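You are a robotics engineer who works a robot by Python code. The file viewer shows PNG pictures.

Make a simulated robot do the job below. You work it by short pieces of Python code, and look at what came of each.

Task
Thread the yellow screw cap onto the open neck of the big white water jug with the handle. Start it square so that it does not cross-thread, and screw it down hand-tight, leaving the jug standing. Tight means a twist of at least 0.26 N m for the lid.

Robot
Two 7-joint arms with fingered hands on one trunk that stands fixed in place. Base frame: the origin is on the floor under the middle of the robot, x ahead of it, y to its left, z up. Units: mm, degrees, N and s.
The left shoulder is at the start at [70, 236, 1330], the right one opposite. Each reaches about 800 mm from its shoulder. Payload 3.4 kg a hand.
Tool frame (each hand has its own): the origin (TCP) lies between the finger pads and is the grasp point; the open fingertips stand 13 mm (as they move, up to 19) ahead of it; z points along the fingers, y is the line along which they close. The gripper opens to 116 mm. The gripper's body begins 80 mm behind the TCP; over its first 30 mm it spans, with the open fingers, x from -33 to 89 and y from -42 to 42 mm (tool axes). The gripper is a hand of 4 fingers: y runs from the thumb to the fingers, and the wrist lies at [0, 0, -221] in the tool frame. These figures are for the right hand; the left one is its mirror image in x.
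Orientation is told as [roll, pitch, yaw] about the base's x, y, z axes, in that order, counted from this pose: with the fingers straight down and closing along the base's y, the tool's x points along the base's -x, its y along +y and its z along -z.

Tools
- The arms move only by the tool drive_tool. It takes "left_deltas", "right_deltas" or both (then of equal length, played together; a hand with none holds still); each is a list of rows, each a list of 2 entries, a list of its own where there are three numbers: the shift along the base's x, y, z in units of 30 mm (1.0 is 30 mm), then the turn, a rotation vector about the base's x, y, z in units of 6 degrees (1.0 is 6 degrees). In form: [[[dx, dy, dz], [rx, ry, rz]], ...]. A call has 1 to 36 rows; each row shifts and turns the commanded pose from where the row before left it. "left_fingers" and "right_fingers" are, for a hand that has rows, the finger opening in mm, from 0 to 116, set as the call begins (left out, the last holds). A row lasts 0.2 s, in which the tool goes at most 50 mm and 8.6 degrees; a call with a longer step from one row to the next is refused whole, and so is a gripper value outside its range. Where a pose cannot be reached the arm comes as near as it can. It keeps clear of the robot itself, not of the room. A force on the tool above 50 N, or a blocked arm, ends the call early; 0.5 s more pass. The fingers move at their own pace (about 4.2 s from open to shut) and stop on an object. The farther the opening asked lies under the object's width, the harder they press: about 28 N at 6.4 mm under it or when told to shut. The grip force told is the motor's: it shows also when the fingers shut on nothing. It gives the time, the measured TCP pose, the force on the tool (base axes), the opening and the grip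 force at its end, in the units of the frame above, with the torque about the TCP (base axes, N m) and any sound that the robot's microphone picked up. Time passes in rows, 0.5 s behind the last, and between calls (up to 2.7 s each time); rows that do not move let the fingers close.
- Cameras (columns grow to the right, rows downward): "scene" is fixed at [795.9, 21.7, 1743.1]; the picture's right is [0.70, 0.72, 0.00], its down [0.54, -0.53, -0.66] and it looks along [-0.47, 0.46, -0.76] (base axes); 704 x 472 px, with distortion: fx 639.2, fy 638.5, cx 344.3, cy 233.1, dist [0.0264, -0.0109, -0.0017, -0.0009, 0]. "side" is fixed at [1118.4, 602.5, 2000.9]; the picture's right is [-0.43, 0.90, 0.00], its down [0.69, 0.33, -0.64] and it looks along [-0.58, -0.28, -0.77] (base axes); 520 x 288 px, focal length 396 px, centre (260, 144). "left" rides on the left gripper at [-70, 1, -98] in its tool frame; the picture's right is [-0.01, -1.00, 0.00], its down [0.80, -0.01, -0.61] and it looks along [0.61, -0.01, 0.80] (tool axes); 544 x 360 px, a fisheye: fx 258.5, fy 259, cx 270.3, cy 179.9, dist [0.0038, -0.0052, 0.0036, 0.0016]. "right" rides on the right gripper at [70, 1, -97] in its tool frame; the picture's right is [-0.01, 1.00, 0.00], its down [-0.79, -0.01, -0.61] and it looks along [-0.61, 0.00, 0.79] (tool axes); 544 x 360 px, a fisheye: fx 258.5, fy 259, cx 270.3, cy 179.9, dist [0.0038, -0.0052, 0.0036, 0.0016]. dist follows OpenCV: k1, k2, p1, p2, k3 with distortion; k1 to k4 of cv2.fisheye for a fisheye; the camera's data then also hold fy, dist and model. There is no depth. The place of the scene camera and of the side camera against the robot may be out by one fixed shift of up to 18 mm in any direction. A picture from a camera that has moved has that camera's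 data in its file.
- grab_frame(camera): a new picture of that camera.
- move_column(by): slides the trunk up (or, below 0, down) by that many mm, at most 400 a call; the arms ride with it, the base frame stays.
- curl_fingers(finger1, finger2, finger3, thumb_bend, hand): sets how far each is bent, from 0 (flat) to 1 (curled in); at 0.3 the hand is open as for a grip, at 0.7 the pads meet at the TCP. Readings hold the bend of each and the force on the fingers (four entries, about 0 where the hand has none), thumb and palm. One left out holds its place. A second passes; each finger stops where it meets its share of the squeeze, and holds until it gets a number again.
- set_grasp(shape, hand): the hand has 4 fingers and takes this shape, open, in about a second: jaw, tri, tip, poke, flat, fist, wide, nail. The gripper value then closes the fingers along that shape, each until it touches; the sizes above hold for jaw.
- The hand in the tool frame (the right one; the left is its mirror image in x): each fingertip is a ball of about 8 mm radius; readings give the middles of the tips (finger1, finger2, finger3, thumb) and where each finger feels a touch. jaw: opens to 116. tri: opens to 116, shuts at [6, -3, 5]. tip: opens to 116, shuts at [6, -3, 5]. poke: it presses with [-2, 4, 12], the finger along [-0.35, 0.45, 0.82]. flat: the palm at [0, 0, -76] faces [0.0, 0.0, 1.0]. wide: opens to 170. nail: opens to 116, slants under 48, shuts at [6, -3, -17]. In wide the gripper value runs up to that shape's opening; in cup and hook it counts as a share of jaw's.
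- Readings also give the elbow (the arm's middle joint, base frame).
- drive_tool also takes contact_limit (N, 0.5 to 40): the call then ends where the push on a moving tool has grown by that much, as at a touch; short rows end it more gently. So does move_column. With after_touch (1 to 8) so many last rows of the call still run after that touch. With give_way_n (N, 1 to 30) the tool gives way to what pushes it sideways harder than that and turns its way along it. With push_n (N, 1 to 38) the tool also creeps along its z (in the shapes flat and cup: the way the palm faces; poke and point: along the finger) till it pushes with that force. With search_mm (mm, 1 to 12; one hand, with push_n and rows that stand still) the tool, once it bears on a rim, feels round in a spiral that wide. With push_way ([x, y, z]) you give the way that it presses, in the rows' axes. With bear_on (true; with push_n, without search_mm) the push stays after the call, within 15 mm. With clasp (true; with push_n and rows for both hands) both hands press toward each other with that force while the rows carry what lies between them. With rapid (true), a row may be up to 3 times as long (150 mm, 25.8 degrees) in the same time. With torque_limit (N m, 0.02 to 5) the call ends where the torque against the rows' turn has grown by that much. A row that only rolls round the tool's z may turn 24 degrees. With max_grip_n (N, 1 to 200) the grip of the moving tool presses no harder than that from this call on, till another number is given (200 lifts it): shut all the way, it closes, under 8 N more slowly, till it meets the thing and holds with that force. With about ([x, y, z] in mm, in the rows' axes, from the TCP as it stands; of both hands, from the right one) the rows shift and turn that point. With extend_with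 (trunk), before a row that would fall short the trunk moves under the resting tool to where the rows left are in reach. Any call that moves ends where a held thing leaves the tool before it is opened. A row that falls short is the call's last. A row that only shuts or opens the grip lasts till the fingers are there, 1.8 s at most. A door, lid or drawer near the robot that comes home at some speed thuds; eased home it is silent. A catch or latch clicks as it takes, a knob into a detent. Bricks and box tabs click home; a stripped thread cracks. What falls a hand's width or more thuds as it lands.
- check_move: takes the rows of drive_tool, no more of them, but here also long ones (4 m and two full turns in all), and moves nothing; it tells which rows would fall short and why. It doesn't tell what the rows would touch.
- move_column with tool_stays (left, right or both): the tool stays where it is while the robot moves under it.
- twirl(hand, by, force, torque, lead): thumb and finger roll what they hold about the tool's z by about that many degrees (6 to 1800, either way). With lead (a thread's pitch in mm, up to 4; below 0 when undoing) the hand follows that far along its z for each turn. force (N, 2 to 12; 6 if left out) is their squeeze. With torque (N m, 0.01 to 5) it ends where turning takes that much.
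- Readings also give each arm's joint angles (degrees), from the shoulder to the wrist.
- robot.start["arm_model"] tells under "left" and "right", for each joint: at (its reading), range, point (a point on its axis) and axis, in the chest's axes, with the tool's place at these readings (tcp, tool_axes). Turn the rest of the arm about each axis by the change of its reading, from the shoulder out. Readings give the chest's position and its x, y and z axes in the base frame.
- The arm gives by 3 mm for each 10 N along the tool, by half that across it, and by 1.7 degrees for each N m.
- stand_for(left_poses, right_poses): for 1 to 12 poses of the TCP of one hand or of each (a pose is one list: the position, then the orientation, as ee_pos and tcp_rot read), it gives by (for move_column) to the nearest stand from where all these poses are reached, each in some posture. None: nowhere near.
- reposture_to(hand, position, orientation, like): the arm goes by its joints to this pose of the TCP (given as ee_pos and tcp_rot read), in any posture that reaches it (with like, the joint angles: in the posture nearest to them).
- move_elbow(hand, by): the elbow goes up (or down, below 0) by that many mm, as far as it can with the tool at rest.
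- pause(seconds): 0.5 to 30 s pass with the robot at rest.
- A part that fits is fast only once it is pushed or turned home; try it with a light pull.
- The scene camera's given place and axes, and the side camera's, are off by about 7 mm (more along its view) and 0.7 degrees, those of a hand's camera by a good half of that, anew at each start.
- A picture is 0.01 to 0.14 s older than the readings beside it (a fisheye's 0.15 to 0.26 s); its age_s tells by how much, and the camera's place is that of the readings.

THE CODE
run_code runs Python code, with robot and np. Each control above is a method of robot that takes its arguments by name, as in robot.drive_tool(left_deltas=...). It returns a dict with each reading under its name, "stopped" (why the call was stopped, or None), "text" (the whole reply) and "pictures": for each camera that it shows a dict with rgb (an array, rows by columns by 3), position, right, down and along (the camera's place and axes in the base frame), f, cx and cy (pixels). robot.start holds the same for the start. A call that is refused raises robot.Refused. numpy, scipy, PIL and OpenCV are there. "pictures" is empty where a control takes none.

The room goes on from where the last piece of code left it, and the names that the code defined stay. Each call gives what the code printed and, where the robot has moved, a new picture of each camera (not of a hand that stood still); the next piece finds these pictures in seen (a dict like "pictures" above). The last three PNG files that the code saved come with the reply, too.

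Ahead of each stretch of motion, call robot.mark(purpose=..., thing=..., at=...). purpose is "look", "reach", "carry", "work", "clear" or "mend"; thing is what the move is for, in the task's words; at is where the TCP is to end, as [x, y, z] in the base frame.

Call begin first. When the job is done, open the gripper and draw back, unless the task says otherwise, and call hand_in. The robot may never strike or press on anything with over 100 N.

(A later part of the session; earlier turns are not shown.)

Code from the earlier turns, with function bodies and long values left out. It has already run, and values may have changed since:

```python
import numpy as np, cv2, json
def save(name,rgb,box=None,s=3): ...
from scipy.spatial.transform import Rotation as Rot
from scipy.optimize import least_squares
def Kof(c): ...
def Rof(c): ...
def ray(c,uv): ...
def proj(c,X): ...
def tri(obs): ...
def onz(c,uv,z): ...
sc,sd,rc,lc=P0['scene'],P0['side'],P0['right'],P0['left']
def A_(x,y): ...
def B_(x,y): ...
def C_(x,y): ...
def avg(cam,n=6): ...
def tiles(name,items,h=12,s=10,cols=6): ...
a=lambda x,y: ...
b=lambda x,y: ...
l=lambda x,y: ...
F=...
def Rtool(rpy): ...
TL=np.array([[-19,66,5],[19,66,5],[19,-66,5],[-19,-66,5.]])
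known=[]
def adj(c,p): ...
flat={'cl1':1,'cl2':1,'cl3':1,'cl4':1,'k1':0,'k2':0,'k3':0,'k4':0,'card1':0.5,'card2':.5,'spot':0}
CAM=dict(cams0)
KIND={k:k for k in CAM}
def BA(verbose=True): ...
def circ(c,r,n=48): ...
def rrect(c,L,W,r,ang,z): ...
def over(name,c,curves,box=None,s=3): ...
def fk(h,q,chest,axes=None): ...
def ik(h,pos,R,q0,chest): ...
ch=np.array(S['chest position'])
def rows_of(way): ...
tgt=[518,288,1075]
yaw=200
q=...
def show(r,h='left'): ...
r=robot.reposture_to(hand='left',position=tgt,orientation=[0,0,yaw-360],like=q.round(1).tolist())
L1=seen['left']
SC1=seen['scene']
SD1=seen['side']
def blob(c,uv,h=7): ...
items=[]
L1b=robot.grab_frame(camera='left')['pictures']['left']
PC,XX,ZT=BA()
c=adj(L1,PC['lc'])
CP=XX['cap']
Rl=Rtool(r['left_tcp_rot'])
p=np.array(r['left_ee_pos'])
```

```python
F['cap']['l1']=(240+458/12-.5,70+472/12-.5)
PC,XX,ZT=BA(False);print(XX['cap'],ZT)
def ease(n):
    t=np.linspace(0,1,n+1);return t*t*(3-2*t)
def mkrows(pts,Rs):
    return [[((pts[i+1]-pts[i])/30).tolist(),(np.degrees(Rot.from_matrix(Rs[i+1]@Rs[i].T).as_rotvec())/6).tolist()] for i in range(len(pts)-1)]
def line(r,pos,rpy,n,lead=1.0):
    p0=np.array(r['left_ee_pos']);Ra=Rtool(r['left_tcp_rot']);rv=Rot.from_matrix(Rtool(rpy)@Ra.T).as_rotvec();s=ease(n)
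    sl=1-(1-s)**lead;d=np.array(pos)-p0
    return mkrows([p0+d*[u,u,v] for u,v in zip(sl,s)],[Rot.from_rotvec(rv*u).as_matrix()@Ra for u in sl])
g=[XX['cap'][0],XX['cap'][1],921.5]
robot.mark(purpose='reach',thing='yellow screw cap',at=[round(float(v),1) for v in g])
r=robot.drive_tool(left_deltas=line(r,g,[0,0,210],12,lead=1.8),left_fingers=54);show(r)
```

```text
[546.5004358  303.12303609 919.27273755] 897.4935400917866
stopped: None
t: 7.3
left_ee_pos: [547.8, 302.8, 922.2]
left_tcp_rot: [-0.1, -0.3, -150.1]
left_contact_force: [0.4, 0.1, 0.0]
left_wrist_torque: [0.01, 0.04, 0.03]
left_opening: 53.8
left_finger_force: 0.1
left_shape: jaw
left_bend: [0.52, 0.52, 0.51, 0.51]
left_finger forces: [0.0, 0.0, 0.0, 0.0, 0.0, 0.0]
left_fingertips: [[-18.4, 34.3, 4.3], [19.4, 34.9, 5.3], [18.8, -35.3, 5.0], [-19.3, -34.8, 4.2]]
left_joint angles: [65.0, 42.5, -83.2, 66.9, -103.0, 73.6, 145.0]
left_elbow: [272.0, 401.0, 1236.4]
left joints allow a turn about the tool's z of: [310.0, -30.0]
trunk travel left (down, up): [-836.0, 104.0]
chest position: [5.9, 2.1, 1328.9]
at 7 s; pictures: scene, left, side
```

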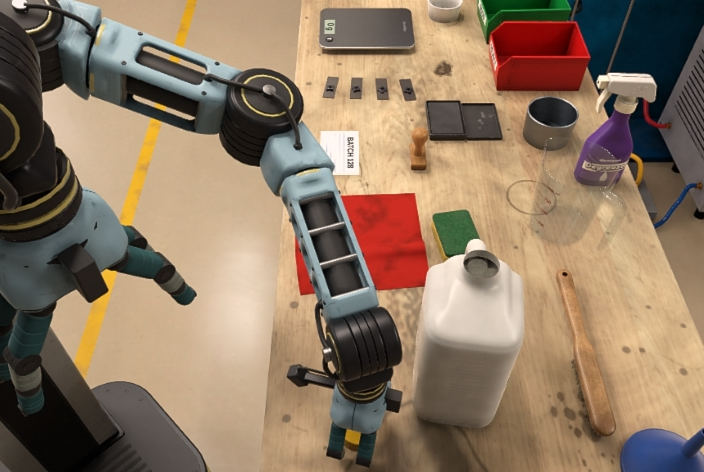

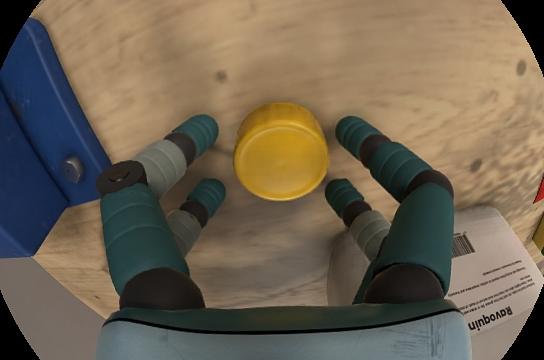

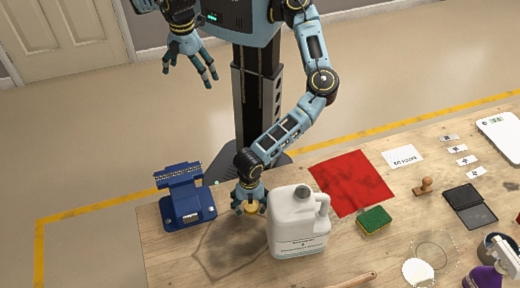

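```python
L2=seen['left'];r2=r
CAM['l2']=L2;KIND['l2']='lc';c=adj(L2,PC['lc'])
print(L2['position'])
for n,uv,h in(('k2',(521,67),10),('k4',(221,76),10)):
    F[n]['l2']=blob(c,uv,h);print(n,proj(c,XX[n])[0],F[n]['l2'])
print(proj(c,XX['cap']))
PC,XX,ZT=BA()
c=adj(L2,PC['lc']);CP=XX['cap']
Rl=Rtool(r['left_tcp_rot']);p=np.array(r['left_ee_pos'])
over('a.png',c,[circ(CP,22.5),circ([CP[0],CP[1],ZT],24),[CP],(TL*[1,35/66,1])[[0,1,2,3,0]]@Rl.T+p],(180,85,380,220),7)
```

```text
[ 488.2  269.3 1019. ]
k2 [474.20370477 163.25171757] (np.float64(520.903870680706), np.float64(67.41045528696426))
k4 [215.58617699  72.65587766] (np.float64(220.26653847770353), np.float64(76.23871516832682))
[[275.97471552 160.64550703]]
cost 384.02866886204544 172 table 898.3247883818673 2.16386376298207
sc [  8.92 -10.54  11.64   0.37  -0.3   -0.54]
sd [ 1.912e+01  6.500e+00 -5.120e+00  1.000e-02  5.700e-01  2.700e-01]
rc [ 3.24 -0.72  0.2  -0.   -0.19 -0.05]
lc [-5.19  3.04 -1.64 -0.3  -0.38 -0.19]
cl1 [318.  404.1 899.1] [0.9 0.9 2.3] {'sc': [0.2, 0.0], 'sd': [-0.3, -0.4], 'lc': [-0.1, 0.1]}
cl2 [151.6 541.1 898.9] [1.5 1.5 2.4] {'sc': [0.3, -0.1], 'sd': [-0.2, -0.4], 'lc': [0.1, 0.0]}
cl3 [297.1 702.9 899.9] [1.5 2.  2.4] {'sc': [-0.3, 0.3], 'sd': [0.3, 0.2], 'lc': [-0.2, 0.0]}
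cl4 [454.3 568.7 899.6] [1.4 1.8 2.3] {'sd': [0.3, -0.0], 'rc': [-0.3, 0.0]}
k1 [325.  383.7 898.3] [0.9 0.8 2.2] {'sc': [-0.1, -0.3], 'sd': [0.1, 0.1], 'lc': [0.2, -0.3]}
k2 [482.4 433.9 898.3] [1.1 1.3 2.2] {'sc': [-0.8, -0.2], 'rc': [0.1, -0.4], 'l1': [0.4, -1.2], 'l2': [-45.2, 94.4]}
k3 [460.2 249.2 898.3] [0.6 0.5 2.2] {'sc': [0.2, 0.2], 'sd': [0.1, 0.2], 'l1': [0.0, -0.2]}
k4 [529.1 260.2 898.3] [0.9 0.7 2.2] {'sc': [0.9, -0.2], 'sd': [0.2, 0.5], 'rc': [0.2, 0.2], 'l1': [1.2, 0.5], 'l2': [-0.4, -1.0]}
card1 [191.6 667.2 898.7] [1.6 1.9 2.4] {'sc': [-0.1, -0.1], 'sd': [-0.2, 0.1], 'lc': [-0.1, -0.0]}
card2 [138.6 613.1 898.6] [1.6 1.8 2.4] {'sc': [0.2, 0.1], 'sd': [-0.2, -0.3], 'lc': [-0.0, 0.1]}
pad1 [320.  938.7 898.8] [2.8 4.3 4.6] {'sc': [-0.3, -0.2], 'sd': [-0.4, 0.8], 'lc': [-0.3, 0.2]}
spot [  87.7 1038.   898.3] [3.4 4.  2.2] {'sc': [0.1, 1.2], 'sd': [0.1, 0.0], 'lc': [-0.3, 1.3]}
cap [546.  302.9 920.5] [0.8 0.7 2.1] {'sc': [-0.2, 0.4], 'sd': [-0.1, -0.2], 'rc': [0.0, -0.1], 'l1': [0.3, 0.2]}
neck [ 576.8  471.6 1154. ] [1.  1.5 1.4] {'sc': [-0.1, 0.0], 'sd': [0.1, 0.2], 'rc': [0.0, 0.1]}
k5 [409.7 406.4 898.3] [0.7 1.  2.2] {'sc': [0.1, 0.1], 'l1': [0.0, -0.1]}
at 7 s; pictures: a.png
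```

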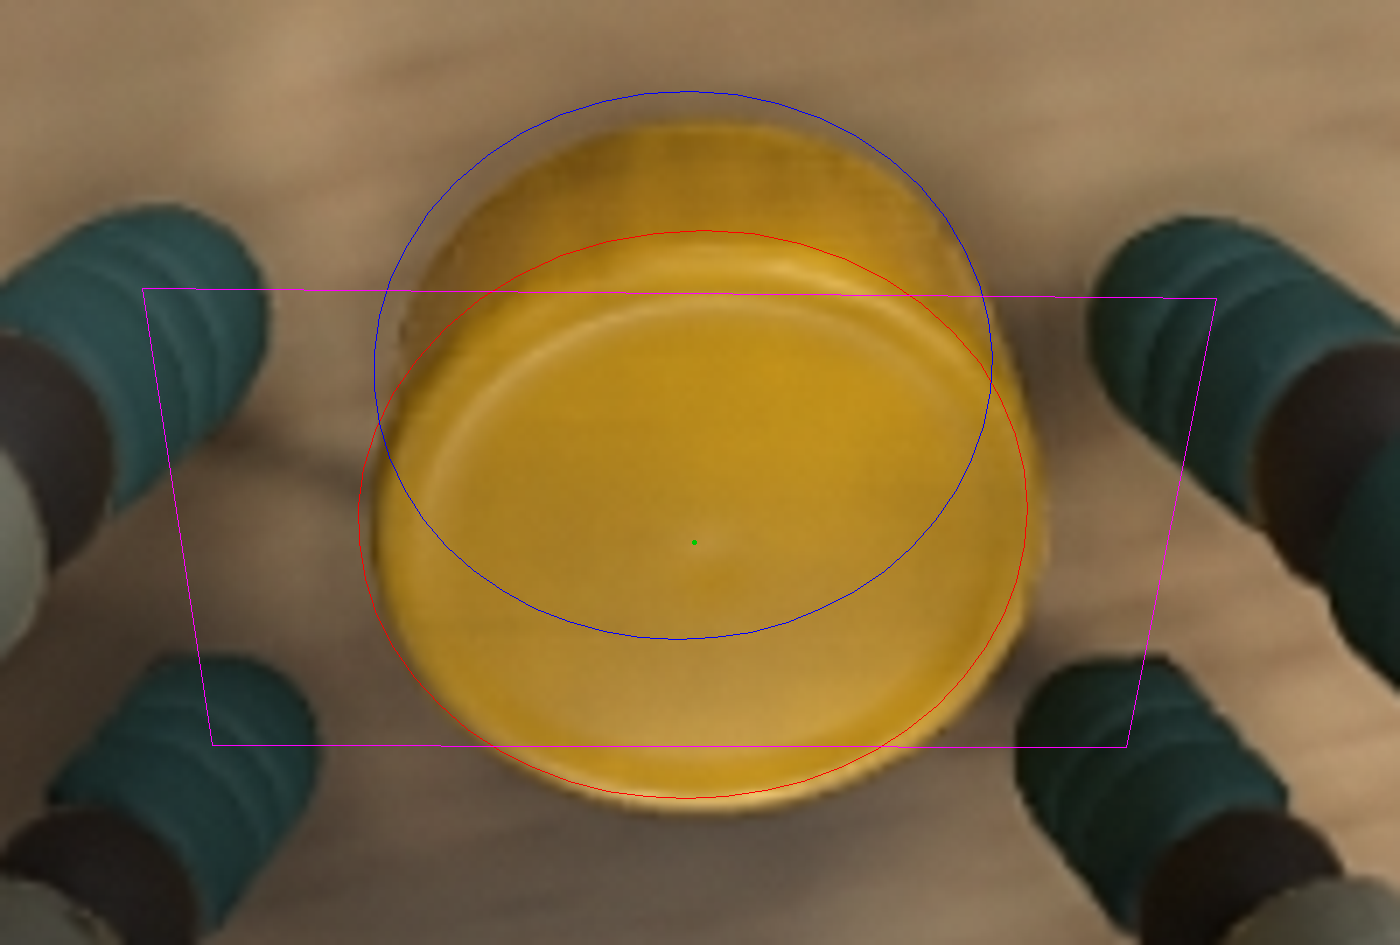

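```python
F['k5']['l2']=F['k2']['l2'];F['k2']['l2']=blob(L2,(475,167),8);print(F['k2']['l2'])
F['cap']['l2']=(180+711/7-.5,85+557/7-.5)
def BA(verbose=True):
    ks=['sc','sd','rc','lc'];names=list(F);vs=[k for k in CAM if KIND[k]=='lc'];nn=25+3*len(names)
    x0=np.concatenate([np.zeros(24),[900]]+[tri([(CAM[c],uv) for c,uv in F[n].items()])[0] for n in names]+[np.zeros(6*len(vs))])
    def cams(x):
        P={k:x[6*i:6*i+6] for i,k in enumerate(ks)};V={k:x[nn+6*i:nn+6*i+6] for i,k in enumerate(vs)}
        return P,V,{k:adj(CAM[k],P[KIND[k]]+V.get(k,0)) for k in CAM}
    def res(x):
        P,V,C=cams(x);r=[]
        for k in ks: r+=list(P[k][:3]/(11 if k in('sc','sd') else 2.5))+list(P[k][3:]/(.5 if k in('sc','sd') else .3))
        for k in vs: r+=list(V[k][:3]/.7)+list(V[k][3:]/.1)
        for i,n in enumerate(names):
            X=x[25+3*i:28+3*i]
            for c,uv in F[n].items(): r+=list((proj(C[c],X)[0]-uv)/(.35 if n not in('spot','pad1') else .9))
            if n in flat: r.append((X[2]-x[24]-flat[n])/(1 if flat[n] else .2))
        for cn,X,uv,s in known: r+=list((proj(C[cn],X)[0]-uv)/s)
        return np.array(r)
    o=least_squares(res,x0,loss='soft_l1');x=o.x;sg=np.sqrt(np.diag(np.linalg.inv(o.jac.T@o.jac)))
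    P,V,C=cams(x);X={n:x[25+3*i:28+3*i] for i,n in enumerate(names)}
    print('cost',o.cost,len(o.fun),'table',x[24],sg[24])
    for k in ks: print(k,P[k].round(2))
    for k in vs: print('view',k,V[k].round(2))
    for i,n in enumerate(names):
        if verbose or n in('cap','neck'): print(n,X[n].round(1),sg[25+3*i:28+3*i].round(1),{c:(proj(C[c],X[n])[0]-uv).round(1).tolist() for c,uv in F[n].items()})
    global CC;CC=C
    return P,X,x[24]
np.set_printoptions(suppress=True)
PC,XX,ZT=BA()
c=CC['l2'];CP=XX['cap']
over('a.png',c,[circ(CP,22.5),circ([CP[0],CP[1],ZT],23),[CP],(TL*[1,35/66,1])[[0,1,2,3,0]]@Rl.T+p],(180,85,380,220),7)
print('cap in tool',Rl.T@(CP-p))
```

```text
(np.float64(475.39919488962806), np.float64(165.217965678863))
cost 25.58937791287247 194 table 896.7615424740478 1.7581763448636782
sc [ 8.07 -9.12 10.48  0.26 -0.4  -0.61]
sd [15.1   6.45 -7.97  0.04  0.34  0.25]
rc [ 3.37 -0.58  0.09 -0.12 -0.12 -0.16]
lc [-3.47  2.08 -1.35 -0.26 -0.09 -0.05]
view lc [-0.12  0.88  0.49  0.    0.02  0.02]
view l1 [ 0.81  0.11 -0.17  0.   -0.06 -0.02]
view l2 [-1.01 -0.82 -0.37 -0.03  0.02 -0.01]
cl1 [317.3 405.6 897.5] [1.2 1.1 1.9] {'sc': [0.2, 0.0], 'sd': [-0.4, -0.4], 'lc': [-0.1, 0.1]}
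cl2 [150.2 543.6 897.3] [1.7 1.6 2.1] {'sc': [0.2, -0.1], 'sd': [-0.2, -0.4], 'lc': [0.0, 0.0]}
cl3 [296.5 705.9 898.5] [1.6 2.  2.1] {'sc': [-0.3, 0.2], 'sd': [0.4, 0.2], 'lc': [-0.1, -0.0]}
cl4 [454.4 570.5 898.1] [1.4 1.8 2. ] {'sd': [0.3, -0.0], 'rc': [-0.3, 0.0]}
k1 [324.2 385.2 896.7] [1.2 1.1 1.8] {'sc': [-0.1, -0.3], 'sd': [0.1, 0.1], 'lc': [0.2, -0.3]}
k2 [483.2 435.5 896.7] [1.  1.2 1.8] {'sc': [-0.1, 0.1], 'rc': [0.2, 0.0], 'l1': [0.0, -0.0], 'l2': [0.0, 0.1]}
k3 [459.5 250.2 896.8] [0.9 0.8 1.8] {'sc': [0.2, 0.0], 'sd': [0.1, 0.1], 'l1': [-0.1, -0.2]}
k4 [528.3 259.9 896.8] [1.  0.8 1.8] {'sc': [0.1, 0.1], 'sd': [0.0, 0.2], 'rc': [-0.2, 0.0], 'l1': [0.1, -0.0], 'l2': [0.0, -0.1]}
card1 [190.4 670.3 897. ] [1.8 1.9 2. ] {'sc': [-0.1, -0.2], 'sd': [-0.2, 0.2], 'lc': [-0.1, -0.1]}
card2 [137.2 616.  897. ] [1.8 1.8 2. ] {'sc': [0.2, 0.0], 'sd': [-0.2, -0.3], 'lc': [-0.0, 0.1]}
pad1 [319.9 942.7 898. ] [2.8 4.1 4.4] {'sc': [-0.2, -0.4], 'sd': [-0.3, 0.8], 'lc': [-0.0, -0.0]}
spot [  86.2 1043.8  896.8] [3.4 4.  1.8] {'sc': [0.1, 1.1], 'sd': [0.3, 0.1], 'lc': [0.1, 0.9]}
cap [545.7 304.  918.6] [1.  0.9 1.7] {'sc': [-0.1, 0.1], 'sd': [0.1, -0.1], 'rc': [0.3, -0.2], 'l1': [0.2, 0.1], 'l2': [-0.1, -0.0]}
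neck [ 577.4  472.1 1153.5] [1.  1.4 1.4] {'sc': [-0.1, 0.0], 'sd': [0.1, 0.2], 'rc': [0.1, 0.1]}
k5 [409.1 407.7 896.8] [1.  1.1 1.8] {'sc': [0.0, 0.0], 'l1': [0.0, 0.1], 'l2': [0.0, -0.0]}
cap in tool [-1.21415832 -2.11598422  3.65959587]
at 7 s; pictures: a.png
```

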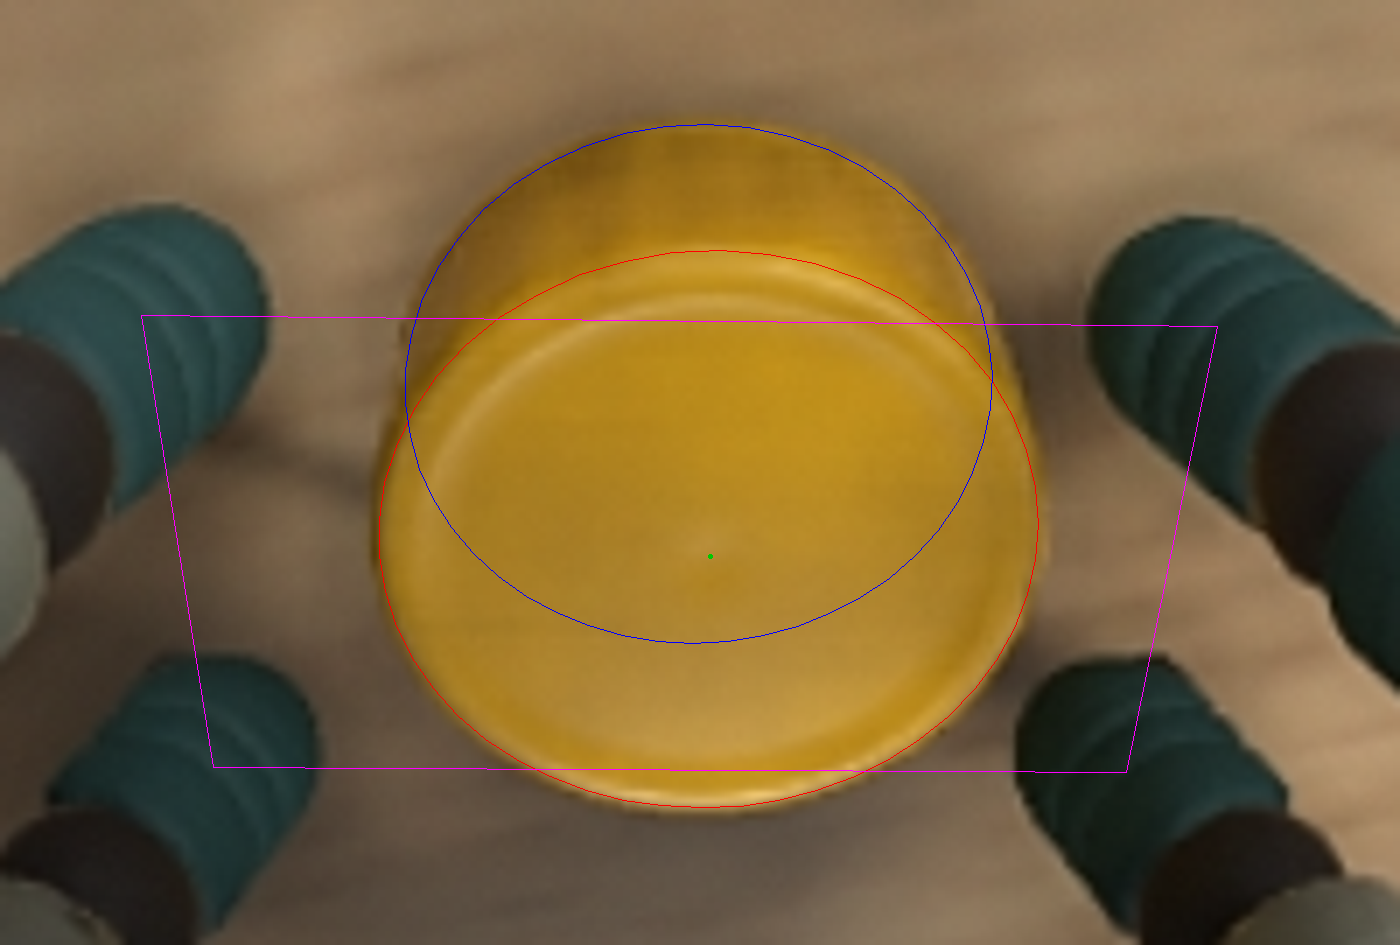

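```python
Z=[[0,0,0],[0,0,0]]
robot.mark(purpose='reach',thing='yellow screw cap',at=[545.9,304.0,913.3])
d=np.array([-1.8,1.2,-8.7])/30
r=robot.drive_tool(left_deltas=[[(d*.6).tolist(),[0,0,0]],[(d*.4).tolist(),[0,0,0]]],left_fingers=42);show(r)
if abs(r['left_contact_force'][2])<3:
    r=robot.drive_tool(left_deltas=[Z,Z,Z],left_fingers=0);show(r)
```

```text
stopped: None
t: 8.3
left_ee_pos: [544.3, 304.2, 913.9]
left_tcp_rot: [-0.1, -0.3, -150.1]
left_contact_force: [0.0, 0.2, 0.2]
left_wrist_torque: [0.03, -0.01, 0.0]
left_opening: 40.9
left_finger_force: 0.0
left_shape: jaw
left_bend: [0.56, 0.57, 0.57, 0.56]
left_finger forces: [0.0, 0.2, 0.8, 0.0, 0.1, 0.0]
left_fingertips: [[-18.9, 28.1, 4.1], [18.9, 28.5, 4.1], [19.0, -28.5, 5.3], [-18.6, -29.0, 5.1]]
left_touch: [-, -, [20.4, -30.1, 13.7], -]
left_joint angles: [64.1, 42.5, -83.4, 66.6, -103.3, 72.6, 144.9]
left_elbow: [269.9, 401.0, 1235.8]
left joints allow a turn about the tool's z of: [310.0, -30.0]
trunk travel left (down, up): [-836.0, 104.0]
chest position: [5.6, 2.0, 1328.9]
stopped: None
t: 9.9
left_ee_pos: [544.3, 304.4, 913.5]
left_tcp_rot: [-0.1, -0.3, -150.1]
left_contact_force: [-0.9, 0.3, 0.2]
left_mean force: [0.06, -0.2, 1.2]
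left_wrist_torque: [-0.03, 0.0, 0.01]
left_opening: 30.6
left_finger_force: 19.6
left_shape: jaw
left_bend: [0.61, 0.61, 0.63, 0.59]
left_finger forces: [19.2, 18.8, 17.4, 0.0, 20.5, 0.1]
left_fingertips: [[-19.5, 21.3, 3.7], [19.0, 21.3, 3.9], [19.1, -18.9, 2.7], [-20.2, -21.7, 3.9]]
left_touch: [[-14.5, 18.7, 4.6], [15.6, 17.0, 3.2], [16.0, -15.8, 3.1], [-16.5, -18.4, 3.9]]
left_joint angles: [64.1, 42.5, -83.4, 66.6, -103.3, 72.5, 144.9]
left_elbow: [269.9, 401.0, 1235.8]
left joints allow a turn about the tool's z of: [310.0, -30.0]
trunk travel left (down, up): [-836.0, 104.0]
chest position: [5.8, 2.1, 1328.9]
at 10 s; pictures: scene, left, side
```

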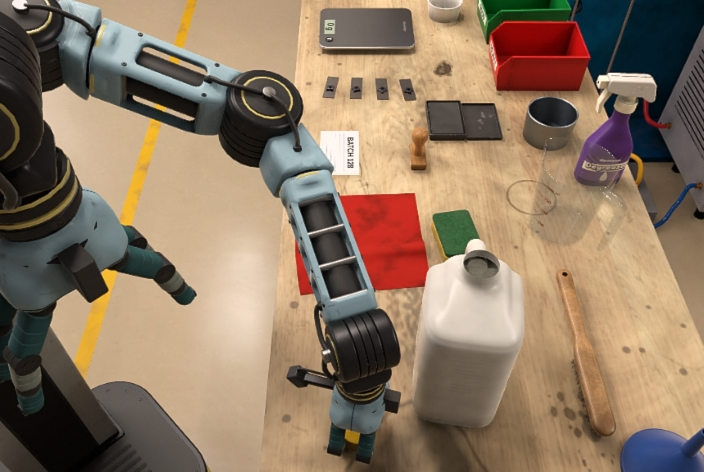

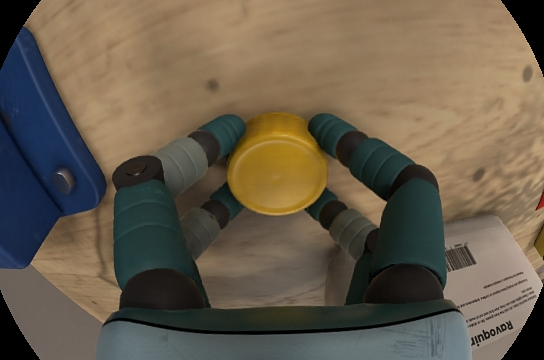

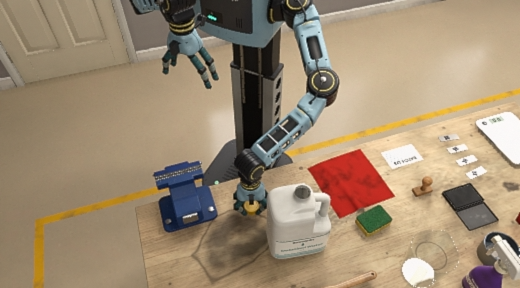

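```python
L3=seen['left'];r3=r
CAM['l3']=L3;KIND['l3']='lc'
for n,uv,h in(('k5',(528,73),10),('k4',(212,85),10),('k2',(479,174),8)): F[n]['l3']=blob(L3,uv,h)
import inspect
known_table=[900.0,0.8]
def BA(verbose=True):
    ks=['sc','sd','rc','lc'];names=list(F);vs=[k for k in CAM if KIND[k]=='lc'];nn=25+3*len(names)
    x0=np.concatenate([np.zeros(24),[900]]+[tri([(CAM[c],uv) for c,uv in F[n].items()])[0] for n in names]+[np.zeros(6*len(vs))])
    def cams(x):
        P={k:x[6*i:6*i+6] for i,k in enumerate(ks)};V={k:x[nn+6*i:nn+6*i+6] for i,k in enumerate(vs)}
        return P,V,{k:adj(CAM[k],P[KIND[k]]+V.get(k,0)) for k in CAM}
    def res(x):
        P,V,C=cams(x);r=[(x[24]-known_table[0])/known_table[1]]
        for k in ks: r+=list(P[k][:3]/(11 if k in('sc','sd') else 2.5))+list(P[k][3:]/(.5 if k in('sc','sd') else .3))
        for k in vs: r+=list(V[k][:3]/.7)+list(V[k][3:]/.1)
        for i,n in enumerate(names):
            X=x[25+3*i:28+3*i]
            for c,uv in F[n].items(): r+=list((proj(C[c],X)[0]-uv)/(.35 if n not in('spot','pad1') else .9))
            if n in flat: r.append((X[2]-x[24]-flat[n])/(1 if flat[n] else .2))
        for cn,X,uv,s in known: r+=list((proj(C[cn],X)[0]-uv)/s)
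        return np.array(r)
    o=least_squares(res,x0,loss='soft_l1');x=o.x;sg=np.sqrt(np.diag(np.linalg.inv(o.jac.T@o.jac)))
    P,V,C=cams(x);X={n:x[25+3*i:28+3*i] for i,n in enumerate(names)}
    print('cost',o.cost,len(o.fun),'table',x[24],sg[24])
    for k in ks: print(k,P[k].round(2))
    for k in vs: print('view',k,V[k].round(2))
    for i,n in enumerate(names):
        if verbose or n in('cap','neck'): print(n,X[n].round(1),sg[25+3*i:28+3*i].round(1),{c:(proj(C[c],X[n])[0]-uv).round(1).tolist() for c,uv in F[n].items()})
    global CC;CC=C
    return P,X,x[24]
PC,XX,ZT=BA(False)
from scipy.ndimage import map_coordinates
def capedge(c,cen,rmin=35,rmax=70,n=120):
    im=c['rgb'].astype(float);sat=(im[...,0]-im[...,2])/(im[...,0]+im[...,2]+1);pts=[]
    for t in np.linspace(0,2*np.pi,n,endpoint=False):
        rr=np.arange(rmin,rmax,.1);v=map_coordinates(sat,[cen[1]+rr*np.sin(t),cen[0]+rr*np.cos(t)],order=1)
        i=np.argmax(v<.52);pts.append([cen[0]+rr[i]*np.cos(t),cen[1]+rr[i]*np.sin(t)])
    return np.array(pts)
def capmodel(x,R=23,H=22,ch_=1.2):
    Q=Rot.from_rotvec(np.radians([x[3],x[4],0]))
    return [Q.apply(circ([0,0,z],rr,90))+x[:3] for z,rr in((0,R-ch_),(-ch_,R),(-H,R))]
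def sil(c,x,E,**k):
    pp=proj(c,np.vstack(capmodel(x,**k)));from scipy.spatial import ConvexHull
    eq=ConvexHull(pp).equations;return (E@eq[:,:2].T+eq[:,2]).max(1)
E2=capedge(L2,(281,152));E3=capedge(L3,(277,165))
o=least_squares(lambda v:sil(CC['l2'],np.r_[v[:2],ZT+v[3],0,0],E2,R=v[2],H=v[3],ch_=v[4]),[546,304,23,22,1.2],loss='soft_l1',f_scale=.3);print(o.x,o.fun.std());CAPK=dict(R=o.x[2],H=o.x[3],ch_=o.x[4])
for k,E in(('l2',E2),('l3',E3)):
    o=least_squares(lambda v:sil(CC[k],v,E,**CAPK),[546,304,922,0,0],loss='soft_l1',f_scale=.3);print(k,o.x.round(2),o.fun.std())
Rl=Rtool(r['left_tcp_rot']);p=np.array(r['left_ee_pos']);print('in tool',Rl.T@(o.x[:3]-p))
over('a.png',CC['l3'],capmodel(o.x,**CAPK),(190,95,370,230),8)
cap3=o.x
```

```text
Traceback (most recent call last):
  File "code16", line 4, in <module>
    for n,uv,h in(('k5',(528,73),10),('k4',(212,85),10),('k2',(479,174),8)): F[n]['l3']=blob(L3,uv,h)
                                                                                        ~~~~^^^^^^^^^
  File "code10", line 10, in blob
    yy,xx=np.mgrid[-h:h+1,-h:h+1];uv=(x+(w*xx).sum()/w.sum(),y+(w*yy).sum()/w.sum())
                                         ~^~~
ValueError: operands could not be broadcast together with shapes (21,16) (21,21)
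at 10 s; pictures: none, as the robot has not moved
```

```python
for n,uv,h in(('k4',(212,85),10),('k2',(479,174),8)): F[n]['l3']=blob(L3,uv,h)
known_table=[900.0,0.8]
def BA(verbose=True):
    ks=['sc','sd','rc','lc'];names=list(F);vs=[k for k in CAM if KIND[k]=='lc'];nn=25+3*len(names)
    x0=np.concatenate([np.zeros(24),[900]]+[tri([(CAM[c],uv) for c,uv in F[n].items()])[0] for n in names]+[np.zeros(6*len(vs))])
    def cams(x):
        P={k:x[6*i:6*i+6] for i,k in enumerate(ks)};V={k:x[nn+6*i:nn+6*i+6] for i,k in enumerate(vs)}
        return P,V,{k:adj(CAM[k],P[KIND[k]]+V.get(k,0)) for k in CAM}
    def res(x):
        P,V,C=cams(x);r=[(x[24]-known_table[0])/known_table[1]]
        for k in ks: r+=list(P[k][:3]/(11 if k in('sc','sd') else 2.5))+list(P[k][3:]/(.5 if k in('sc','sd') else .3))
        for k in vs: r+=list(V[k][:3]/.7)+list(V[k][3:]/.1)
        for i,n in enumerate(names):
            X=x[25+3*i:28+3*i]
            for c,uv in F[n].items(): r+=list((proj(C[c],X)[0]-uv)/(.35 if n not in('spot','pad1') else .9))
            if n in flat: r.append((X[2]-x[24]-flat[n])/(1 if flat[n] else .2))
        for cn,X,uv,s in known: r+=list((proj(C[cn],X)[0]-uv)/s)
        return np.array(r)
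    o=least_squares(res,x0,loss='soft_l1');x=o.x;sg=np.sqrt(np.diag(np.linalg.inv(o.jac.T@o.jac)))
    P,V,C=cams(x);X={n:x[25+3*i:28+3*i] for i,n in enumerate(names)}
    print('cost',o.cost,len(o.fun),'table',x[24],sg[24])
    for k in ks: print(k,P[k].round(2))
    for k in vs: print('view',k,V[k].round(2))
    for i,n in enumerate(names):
        if verbose or n in('cap','neck'): print(n,X[n].round(1),sg[25+3*i:28+3*i].round(1),{c:(proj(C[c],X[n])[0]-uv).round(1).tolist() for c,uv in F[n].items()})
    global CC;CC=C
    return P,X,x[24]
PC,XX,ZT=BA(False)
from scipy.ndimage import map_coordinates
from scipy.spatial import ConvexHull
def capedge(c,cen,rmin=35,rmax=70,n=120):
    im=c['rgb'].astype(float);sat=(im[...,0]-im[...,2])/(im[...,0]+im[...,2]+1);pts=[]
    for t in np.linspace(0,2*np.pi,n,endpoint=False):
        rr=np.arange(rmax,rmin,-.1);v=map_coordinates(sat,[cen[1]+rr*np.sin(t),cen[0]+rr*np.cos(t)],order=1)
        i=np.argmax(v>.42);pts.append([cen[0]+rr[i]*np.cos(t),cen[1]+rr[i]*np.sin(t)])
    return np.array(pts)
def capmodel(x,R=23,H=22,ch_=1.2):
    Q=Rot.from_rotvec(np.radians([x[3],x[4],0]))
    return [Q.apply(circ([0,0,z],rr,90))+x[:3] for z,rr in((0,R-ch_),(-ch_,R),(-H,R))]
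def sil(c,x,E,**k):
    pp=proj(c,np.vstack(capmodel(x,**k)))
    eq=ConvexHull(pp).equations;return (E@eq[:,:2].T+eq[:,2]).max(1)
E2=capedge(L2,(281,152));E3=capedge(L3,(277,165))
o=least_squares(lambda v:sil(CC['l2'],np.r_[v[:2],ZT+v[3],0,0],E2,R=v[2],H=v[3],ch_=v[4]),[546,304,23,22,1.2],loss='soft_l1',f_scale=.3);print(o.x,o.fun.std());CAPK=dict(R=o.x[2],H=o.x[3],ch_=o.x[4])
for k,E in(('l2',E2),('l3',E3)):
    o=least_squares(lambda v:sil(CC[k],v,E,**CAPK),[546,304,922,0,0],loss='soft_l1',f_scale=.3);print(k,o.x.round(2),o.fun.std())
Rl=Rtool(r['left_tcp_rot']);p=np.array(r['left_ee_pos']);print('in tool',Rl.T@(o.x[:3]-p))
over('a.png',CC['l3'],capmodel(o.x,**CAPK),(190,95,370,230),8)
cap3=o.x
```

```text
cost 27.585946292386545 205 table 899.2842458191191 1.0169123597447298
sc [ 7.89 -8.43 11.34  0.19 -0.4  -0.65]
sd [14.46  7.88 -5.74 -0.07  0.33  0.23]
rc [ 3.3  -0.63  0.13 -0.08 -0.15 -0.22]
lc [-3.14  2.96 -2.82 -0.26 -0.1  -0.07]
view lc [-0.13  0.41  0.77 -0.01  0.02  0.02]
view l1 [ 0.26  0.16  0.01  0.01 -0.01 -0.01]
view l2 [-1.69 -0.59 -0.54 -0.03  0.02 -0.02]
view l3 [ 0.45  0.09 -0.27  0.   -0.04  0.  ]
cap [545.6 303.6 920.8] [0.9 0.8 1.2] {'sc': [-0.0, 0.1], 'sd': [0.1, -0.2], 'rc': [0.3, -0.2], 'l1': [0.2, 0.1], 'l2': [-0.1, -0.0]}
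neck [ 577.4  471.3 1154.5] [0.9 1.2 1.2] {'sc': [-0.1, 0.0], 'sd': [0.1, 0.1], 'rc': [0.0, 0.1]}
[545.44523643 303.68918872  23.53176621  23.95783064   3.89919483] 1.6151277009692249
l2 [546.16 304.13 923.42  -1.63   2.63] 1.5969984487424491
l3 [545.34 303.67 923.53   0.87   0.11] 4.337570932964932
in tool [  0.48282588   1.13706323 -10.03004171]
at 10 s; pictures: a.png
```

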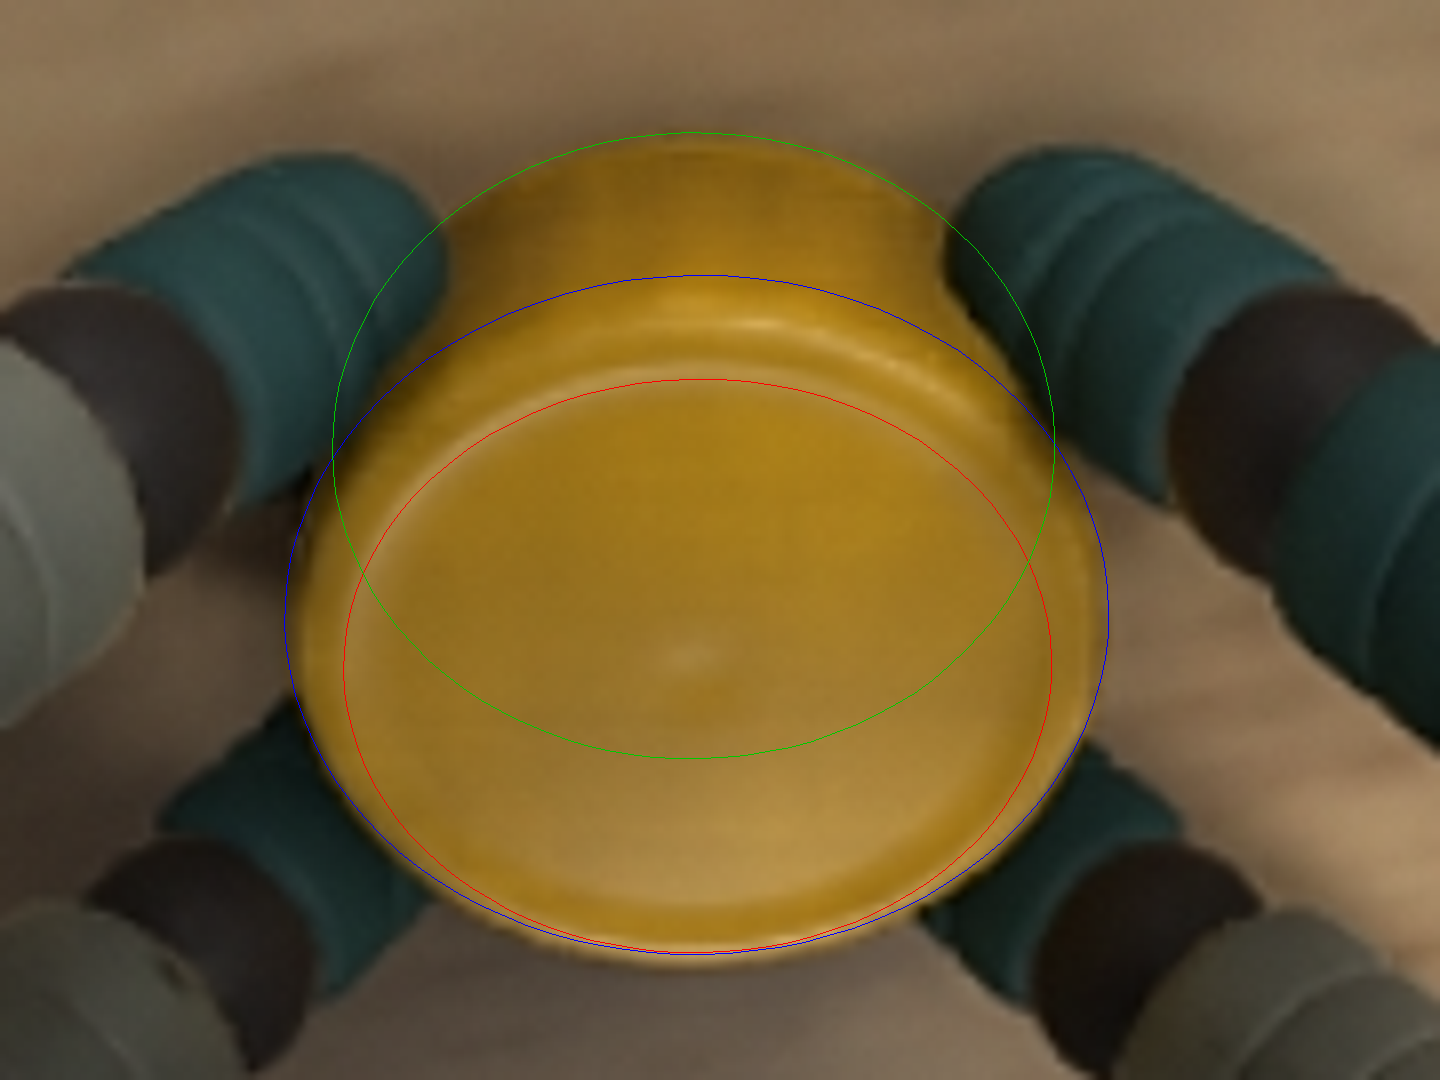

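```python
N=XX['neck'];p0=np.array([545.0,304.2,913.5]);pe=np.array([N[0],N[1],1198.])
B=[p0,np.array([535,292,1200.]),np.array([545,310,1215.]),pe]
t=np.linspace(0,1,400)[:,None];cv_=(1-t)**3*B[0]+3*(1-t)**2*t*B[1]+3*(1-t)*t*t*B[2]+t**3*B[3]
sl=np.r_[0,np.cumsum(np.linalg.norm(np.diff(cv_,axis=0),axis=1))];n=18
pts=np.array([np.interp(ease(n)*sl[-1],sl,cv_[:,i]) for i in range(3)]).T
fr=np.clip((pts[:,1]-304.2)/(pe[1]-304.2),0,1)*.85+.15*ease(n)
yaws=209.9+fr*(258-209.9)
Rs=[Rtool([-.05*(1-u),-.15*(1-u),y]) for u,y in zip(ease(n),yaws)]
rows=mkrows(pts,Rs)
q=np.array(r['left_joint angles']);ch=np.array(r['chest position'])
for P_,R_,y in zip(pts,Rs,yaws):
    q,e=ik('left',P_,R_,q,ch);print(P_.round(0),round(y),q.round(0))
print(robot.check_move(left_deltas=rows+[[[0,0,-1.5],[0,0,0]],[[0,0,0],[0,0,-25]],[[0,0,-.2],[0,0,-28]]])['text'])
```

```text
[545. 304. 914.] 210 [  64.   42.  -83.   66. -103.   72.  145.]
[545. 304. 917.] 210 [  64.   43.  -83.   67. -103.   73.  145.]
[545. 304. 928.] 210 [  65.   44.  -83.   68. -103.   74.  146.]
[544. 303. 945.] 210 [  66.   45.  -83.   71. -103.   76.  147.]
[543. 302. 967.] 211 [  68.   46.  -82.   74. -102.   78.  148.]
[543. 302. 993.] 211 [  70.   48.  -81.   77. -101.   82.  150.]
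[ 542.  301. 1023.] 212 [  73.   49.  -80.   79. -100.   85.  151.]
[ 541.  301. 1055.] 212 [ 76.  50. -79.  81. -99.  89. 152.]
[ 541.  303. 1090.] 213 [ 79.  51. -77.  82. -97.  93. 153.]
[ 542.  307. 1124.] 214 [ 82.  51. -76.  82. -96.  97. 154.]
[ 544.  317. 1158.] 217 [ 86.  51. -75.  79. -95. 101. 155.]
[ 548.  336. 1185.] 223 [ 89.  51. -74.  75. -95. 105. 156.]
[ 555.  365. 1199.] 230 [ 91.  50. -74.  69. -96. 106. 158.]
[ 561.  393. 1203.] 238 [ 92.  50. -74.  63. -97. 106. 160.]
[ 567.  419. 1202.] 244 [ 93.  49. -74.  57. -98. 106. 161.]
[ 571.  441. 1201.] 250 [  93.   48.  -75.   50. -100.  105.  161.]
[ 575.  457. 1199.] 254 [  94.   46.  -75.   44. -101.  104.  161.]
[ 577.  468. 1198.] 257 [  95.   45.  -76.   40. -102.  104.  161.]
[ 577.  471. 1198.] 258 [  95.   44.  -76.   38. -102.  104.  161.]
every row is in reach
left fingertips at the last pose, as now bent (base frame): [[606.0, 466.0, 1142.0], [586.0, 499.0, 1142.0], [552.0, 479.0, 1144.0], [568.0, 443.0, 1142.0]]
at 10 s; pictures: scene, side
```

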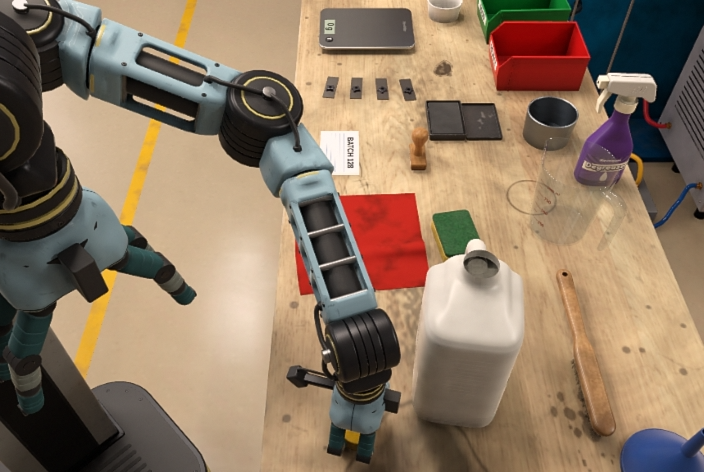

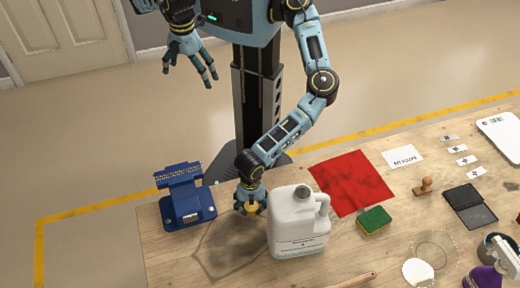

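```python
robot.mark(purpose='carry',thing='yellow screw cap',at=[577.4,471.3,1160])
r=robot.drive_tool(left_deltas=rows);show(r)
```

```text
stopped: None
t: 14.2
left_ee_pos: [578.8, 470.5, 1197.7]
left_tcp_rot: [-0.2, 0.1, -102.0]
left_contact_force: [-0.2, 0.4, 0.4]
left_wrist_torque: [0.04, 0.03, 0.0]
left_opening: 30.2
left_finger_force: 28.5
left_shape: jaw
left_bend: [0.61, 0.62, 0.62, 0.59]
left_finger forces: [27.0, 27.2, 26.8, 0.0, 30.6, 0.0]
left_fingertips: [[-19.5, 21.3, 3.7], [19.1, 20.1, 4.2], [18.8, -19.7, 3.9], [-20.5, -20.4, 3.1]]
left_touch: [[-15.0, 17.8, 4.2], [16.1, 17.1, 4.0], [15.1, -17.4, 3.6], [-16.3, -17.5, 3.4]]
left_joint angles: [94.6, 44.4, -75.1, 39.0, -102.5, 103.9, 161.5]
left_elbow: [283.8, 407.6, 1358.6]
left joints allow a turn about the tool's z of: [330.0, -10.0]
trunk travel left (down, up): [-836.0, 104.0]
chest position: [3.1, 3.5, 1331.1]
at 14 s; pictures: scene, left, side
```

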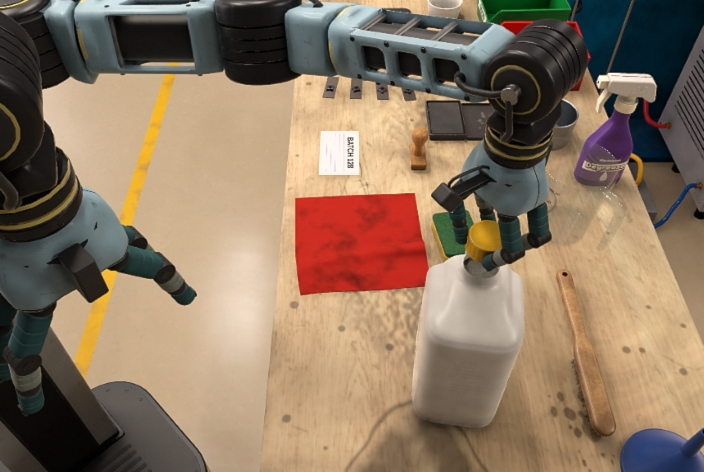

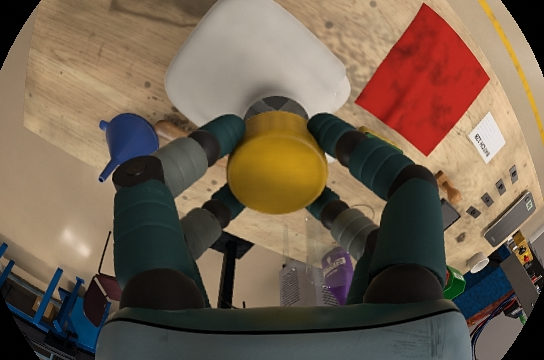

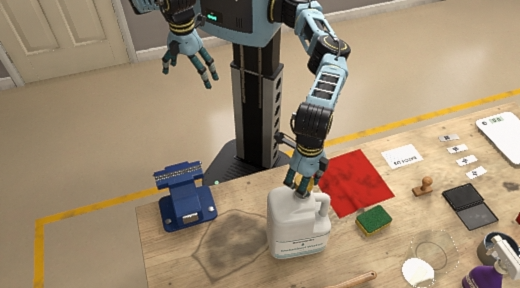

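```python
L4=seen['left'];SC4=seen['scene'];SD4=seen['side'];r4=r
CAM['l4']=L4;KIND['l4']='lc';c=adj(L4,PC['lc'])
items=[]
for n in('cl1','cl2','cl3','cl4','k1','k2','k5','card1','card2'):
    uv=proj(c,XX[n])[0];print(n,uv.round(1));items.append((n,c,uv))
tiles('c.png',items,h=10,s=9,cols=5)
# cap pose carried with the camera
def carry(cA,cB,X): return (np.atleast_2d(X)-cA['position'])@Rof(cA).T@Rof(cB)+cB['position']
cm=[carry(CC['l3'],c,m) for m in capmodel(np.r_[cap3[:3],0,0],**CAPK)]
print('cap bottom centre',cm[2][:-1].mean(0),'neck',N)
over('a.png',c,cm+[circ(N,20.5)],(200,75,355,225),8)
over('b.png',adj(SC4,PC['sc']),cm+[circ(N,20.5)],(440,195,540,300),10)
```

```text
cl1 [426.    2.3]
cl2 [491.5  78.7]
cl3 [428.2 156.1]
cl4 [356.7 102.3]
k1 [421.3  -9.9]
k2 [330.9  23.3]
k5 [375.    2.7]
card1 [469.  135.3]
card2 [490.3 110.8]
cap bottom centre [ 580.86560425  471.63528982 1183.70729483] neck [ 577.36342246  471.25013743 1154.48061307]
at 14 s; pictures: c.png, a.png, b.png
```

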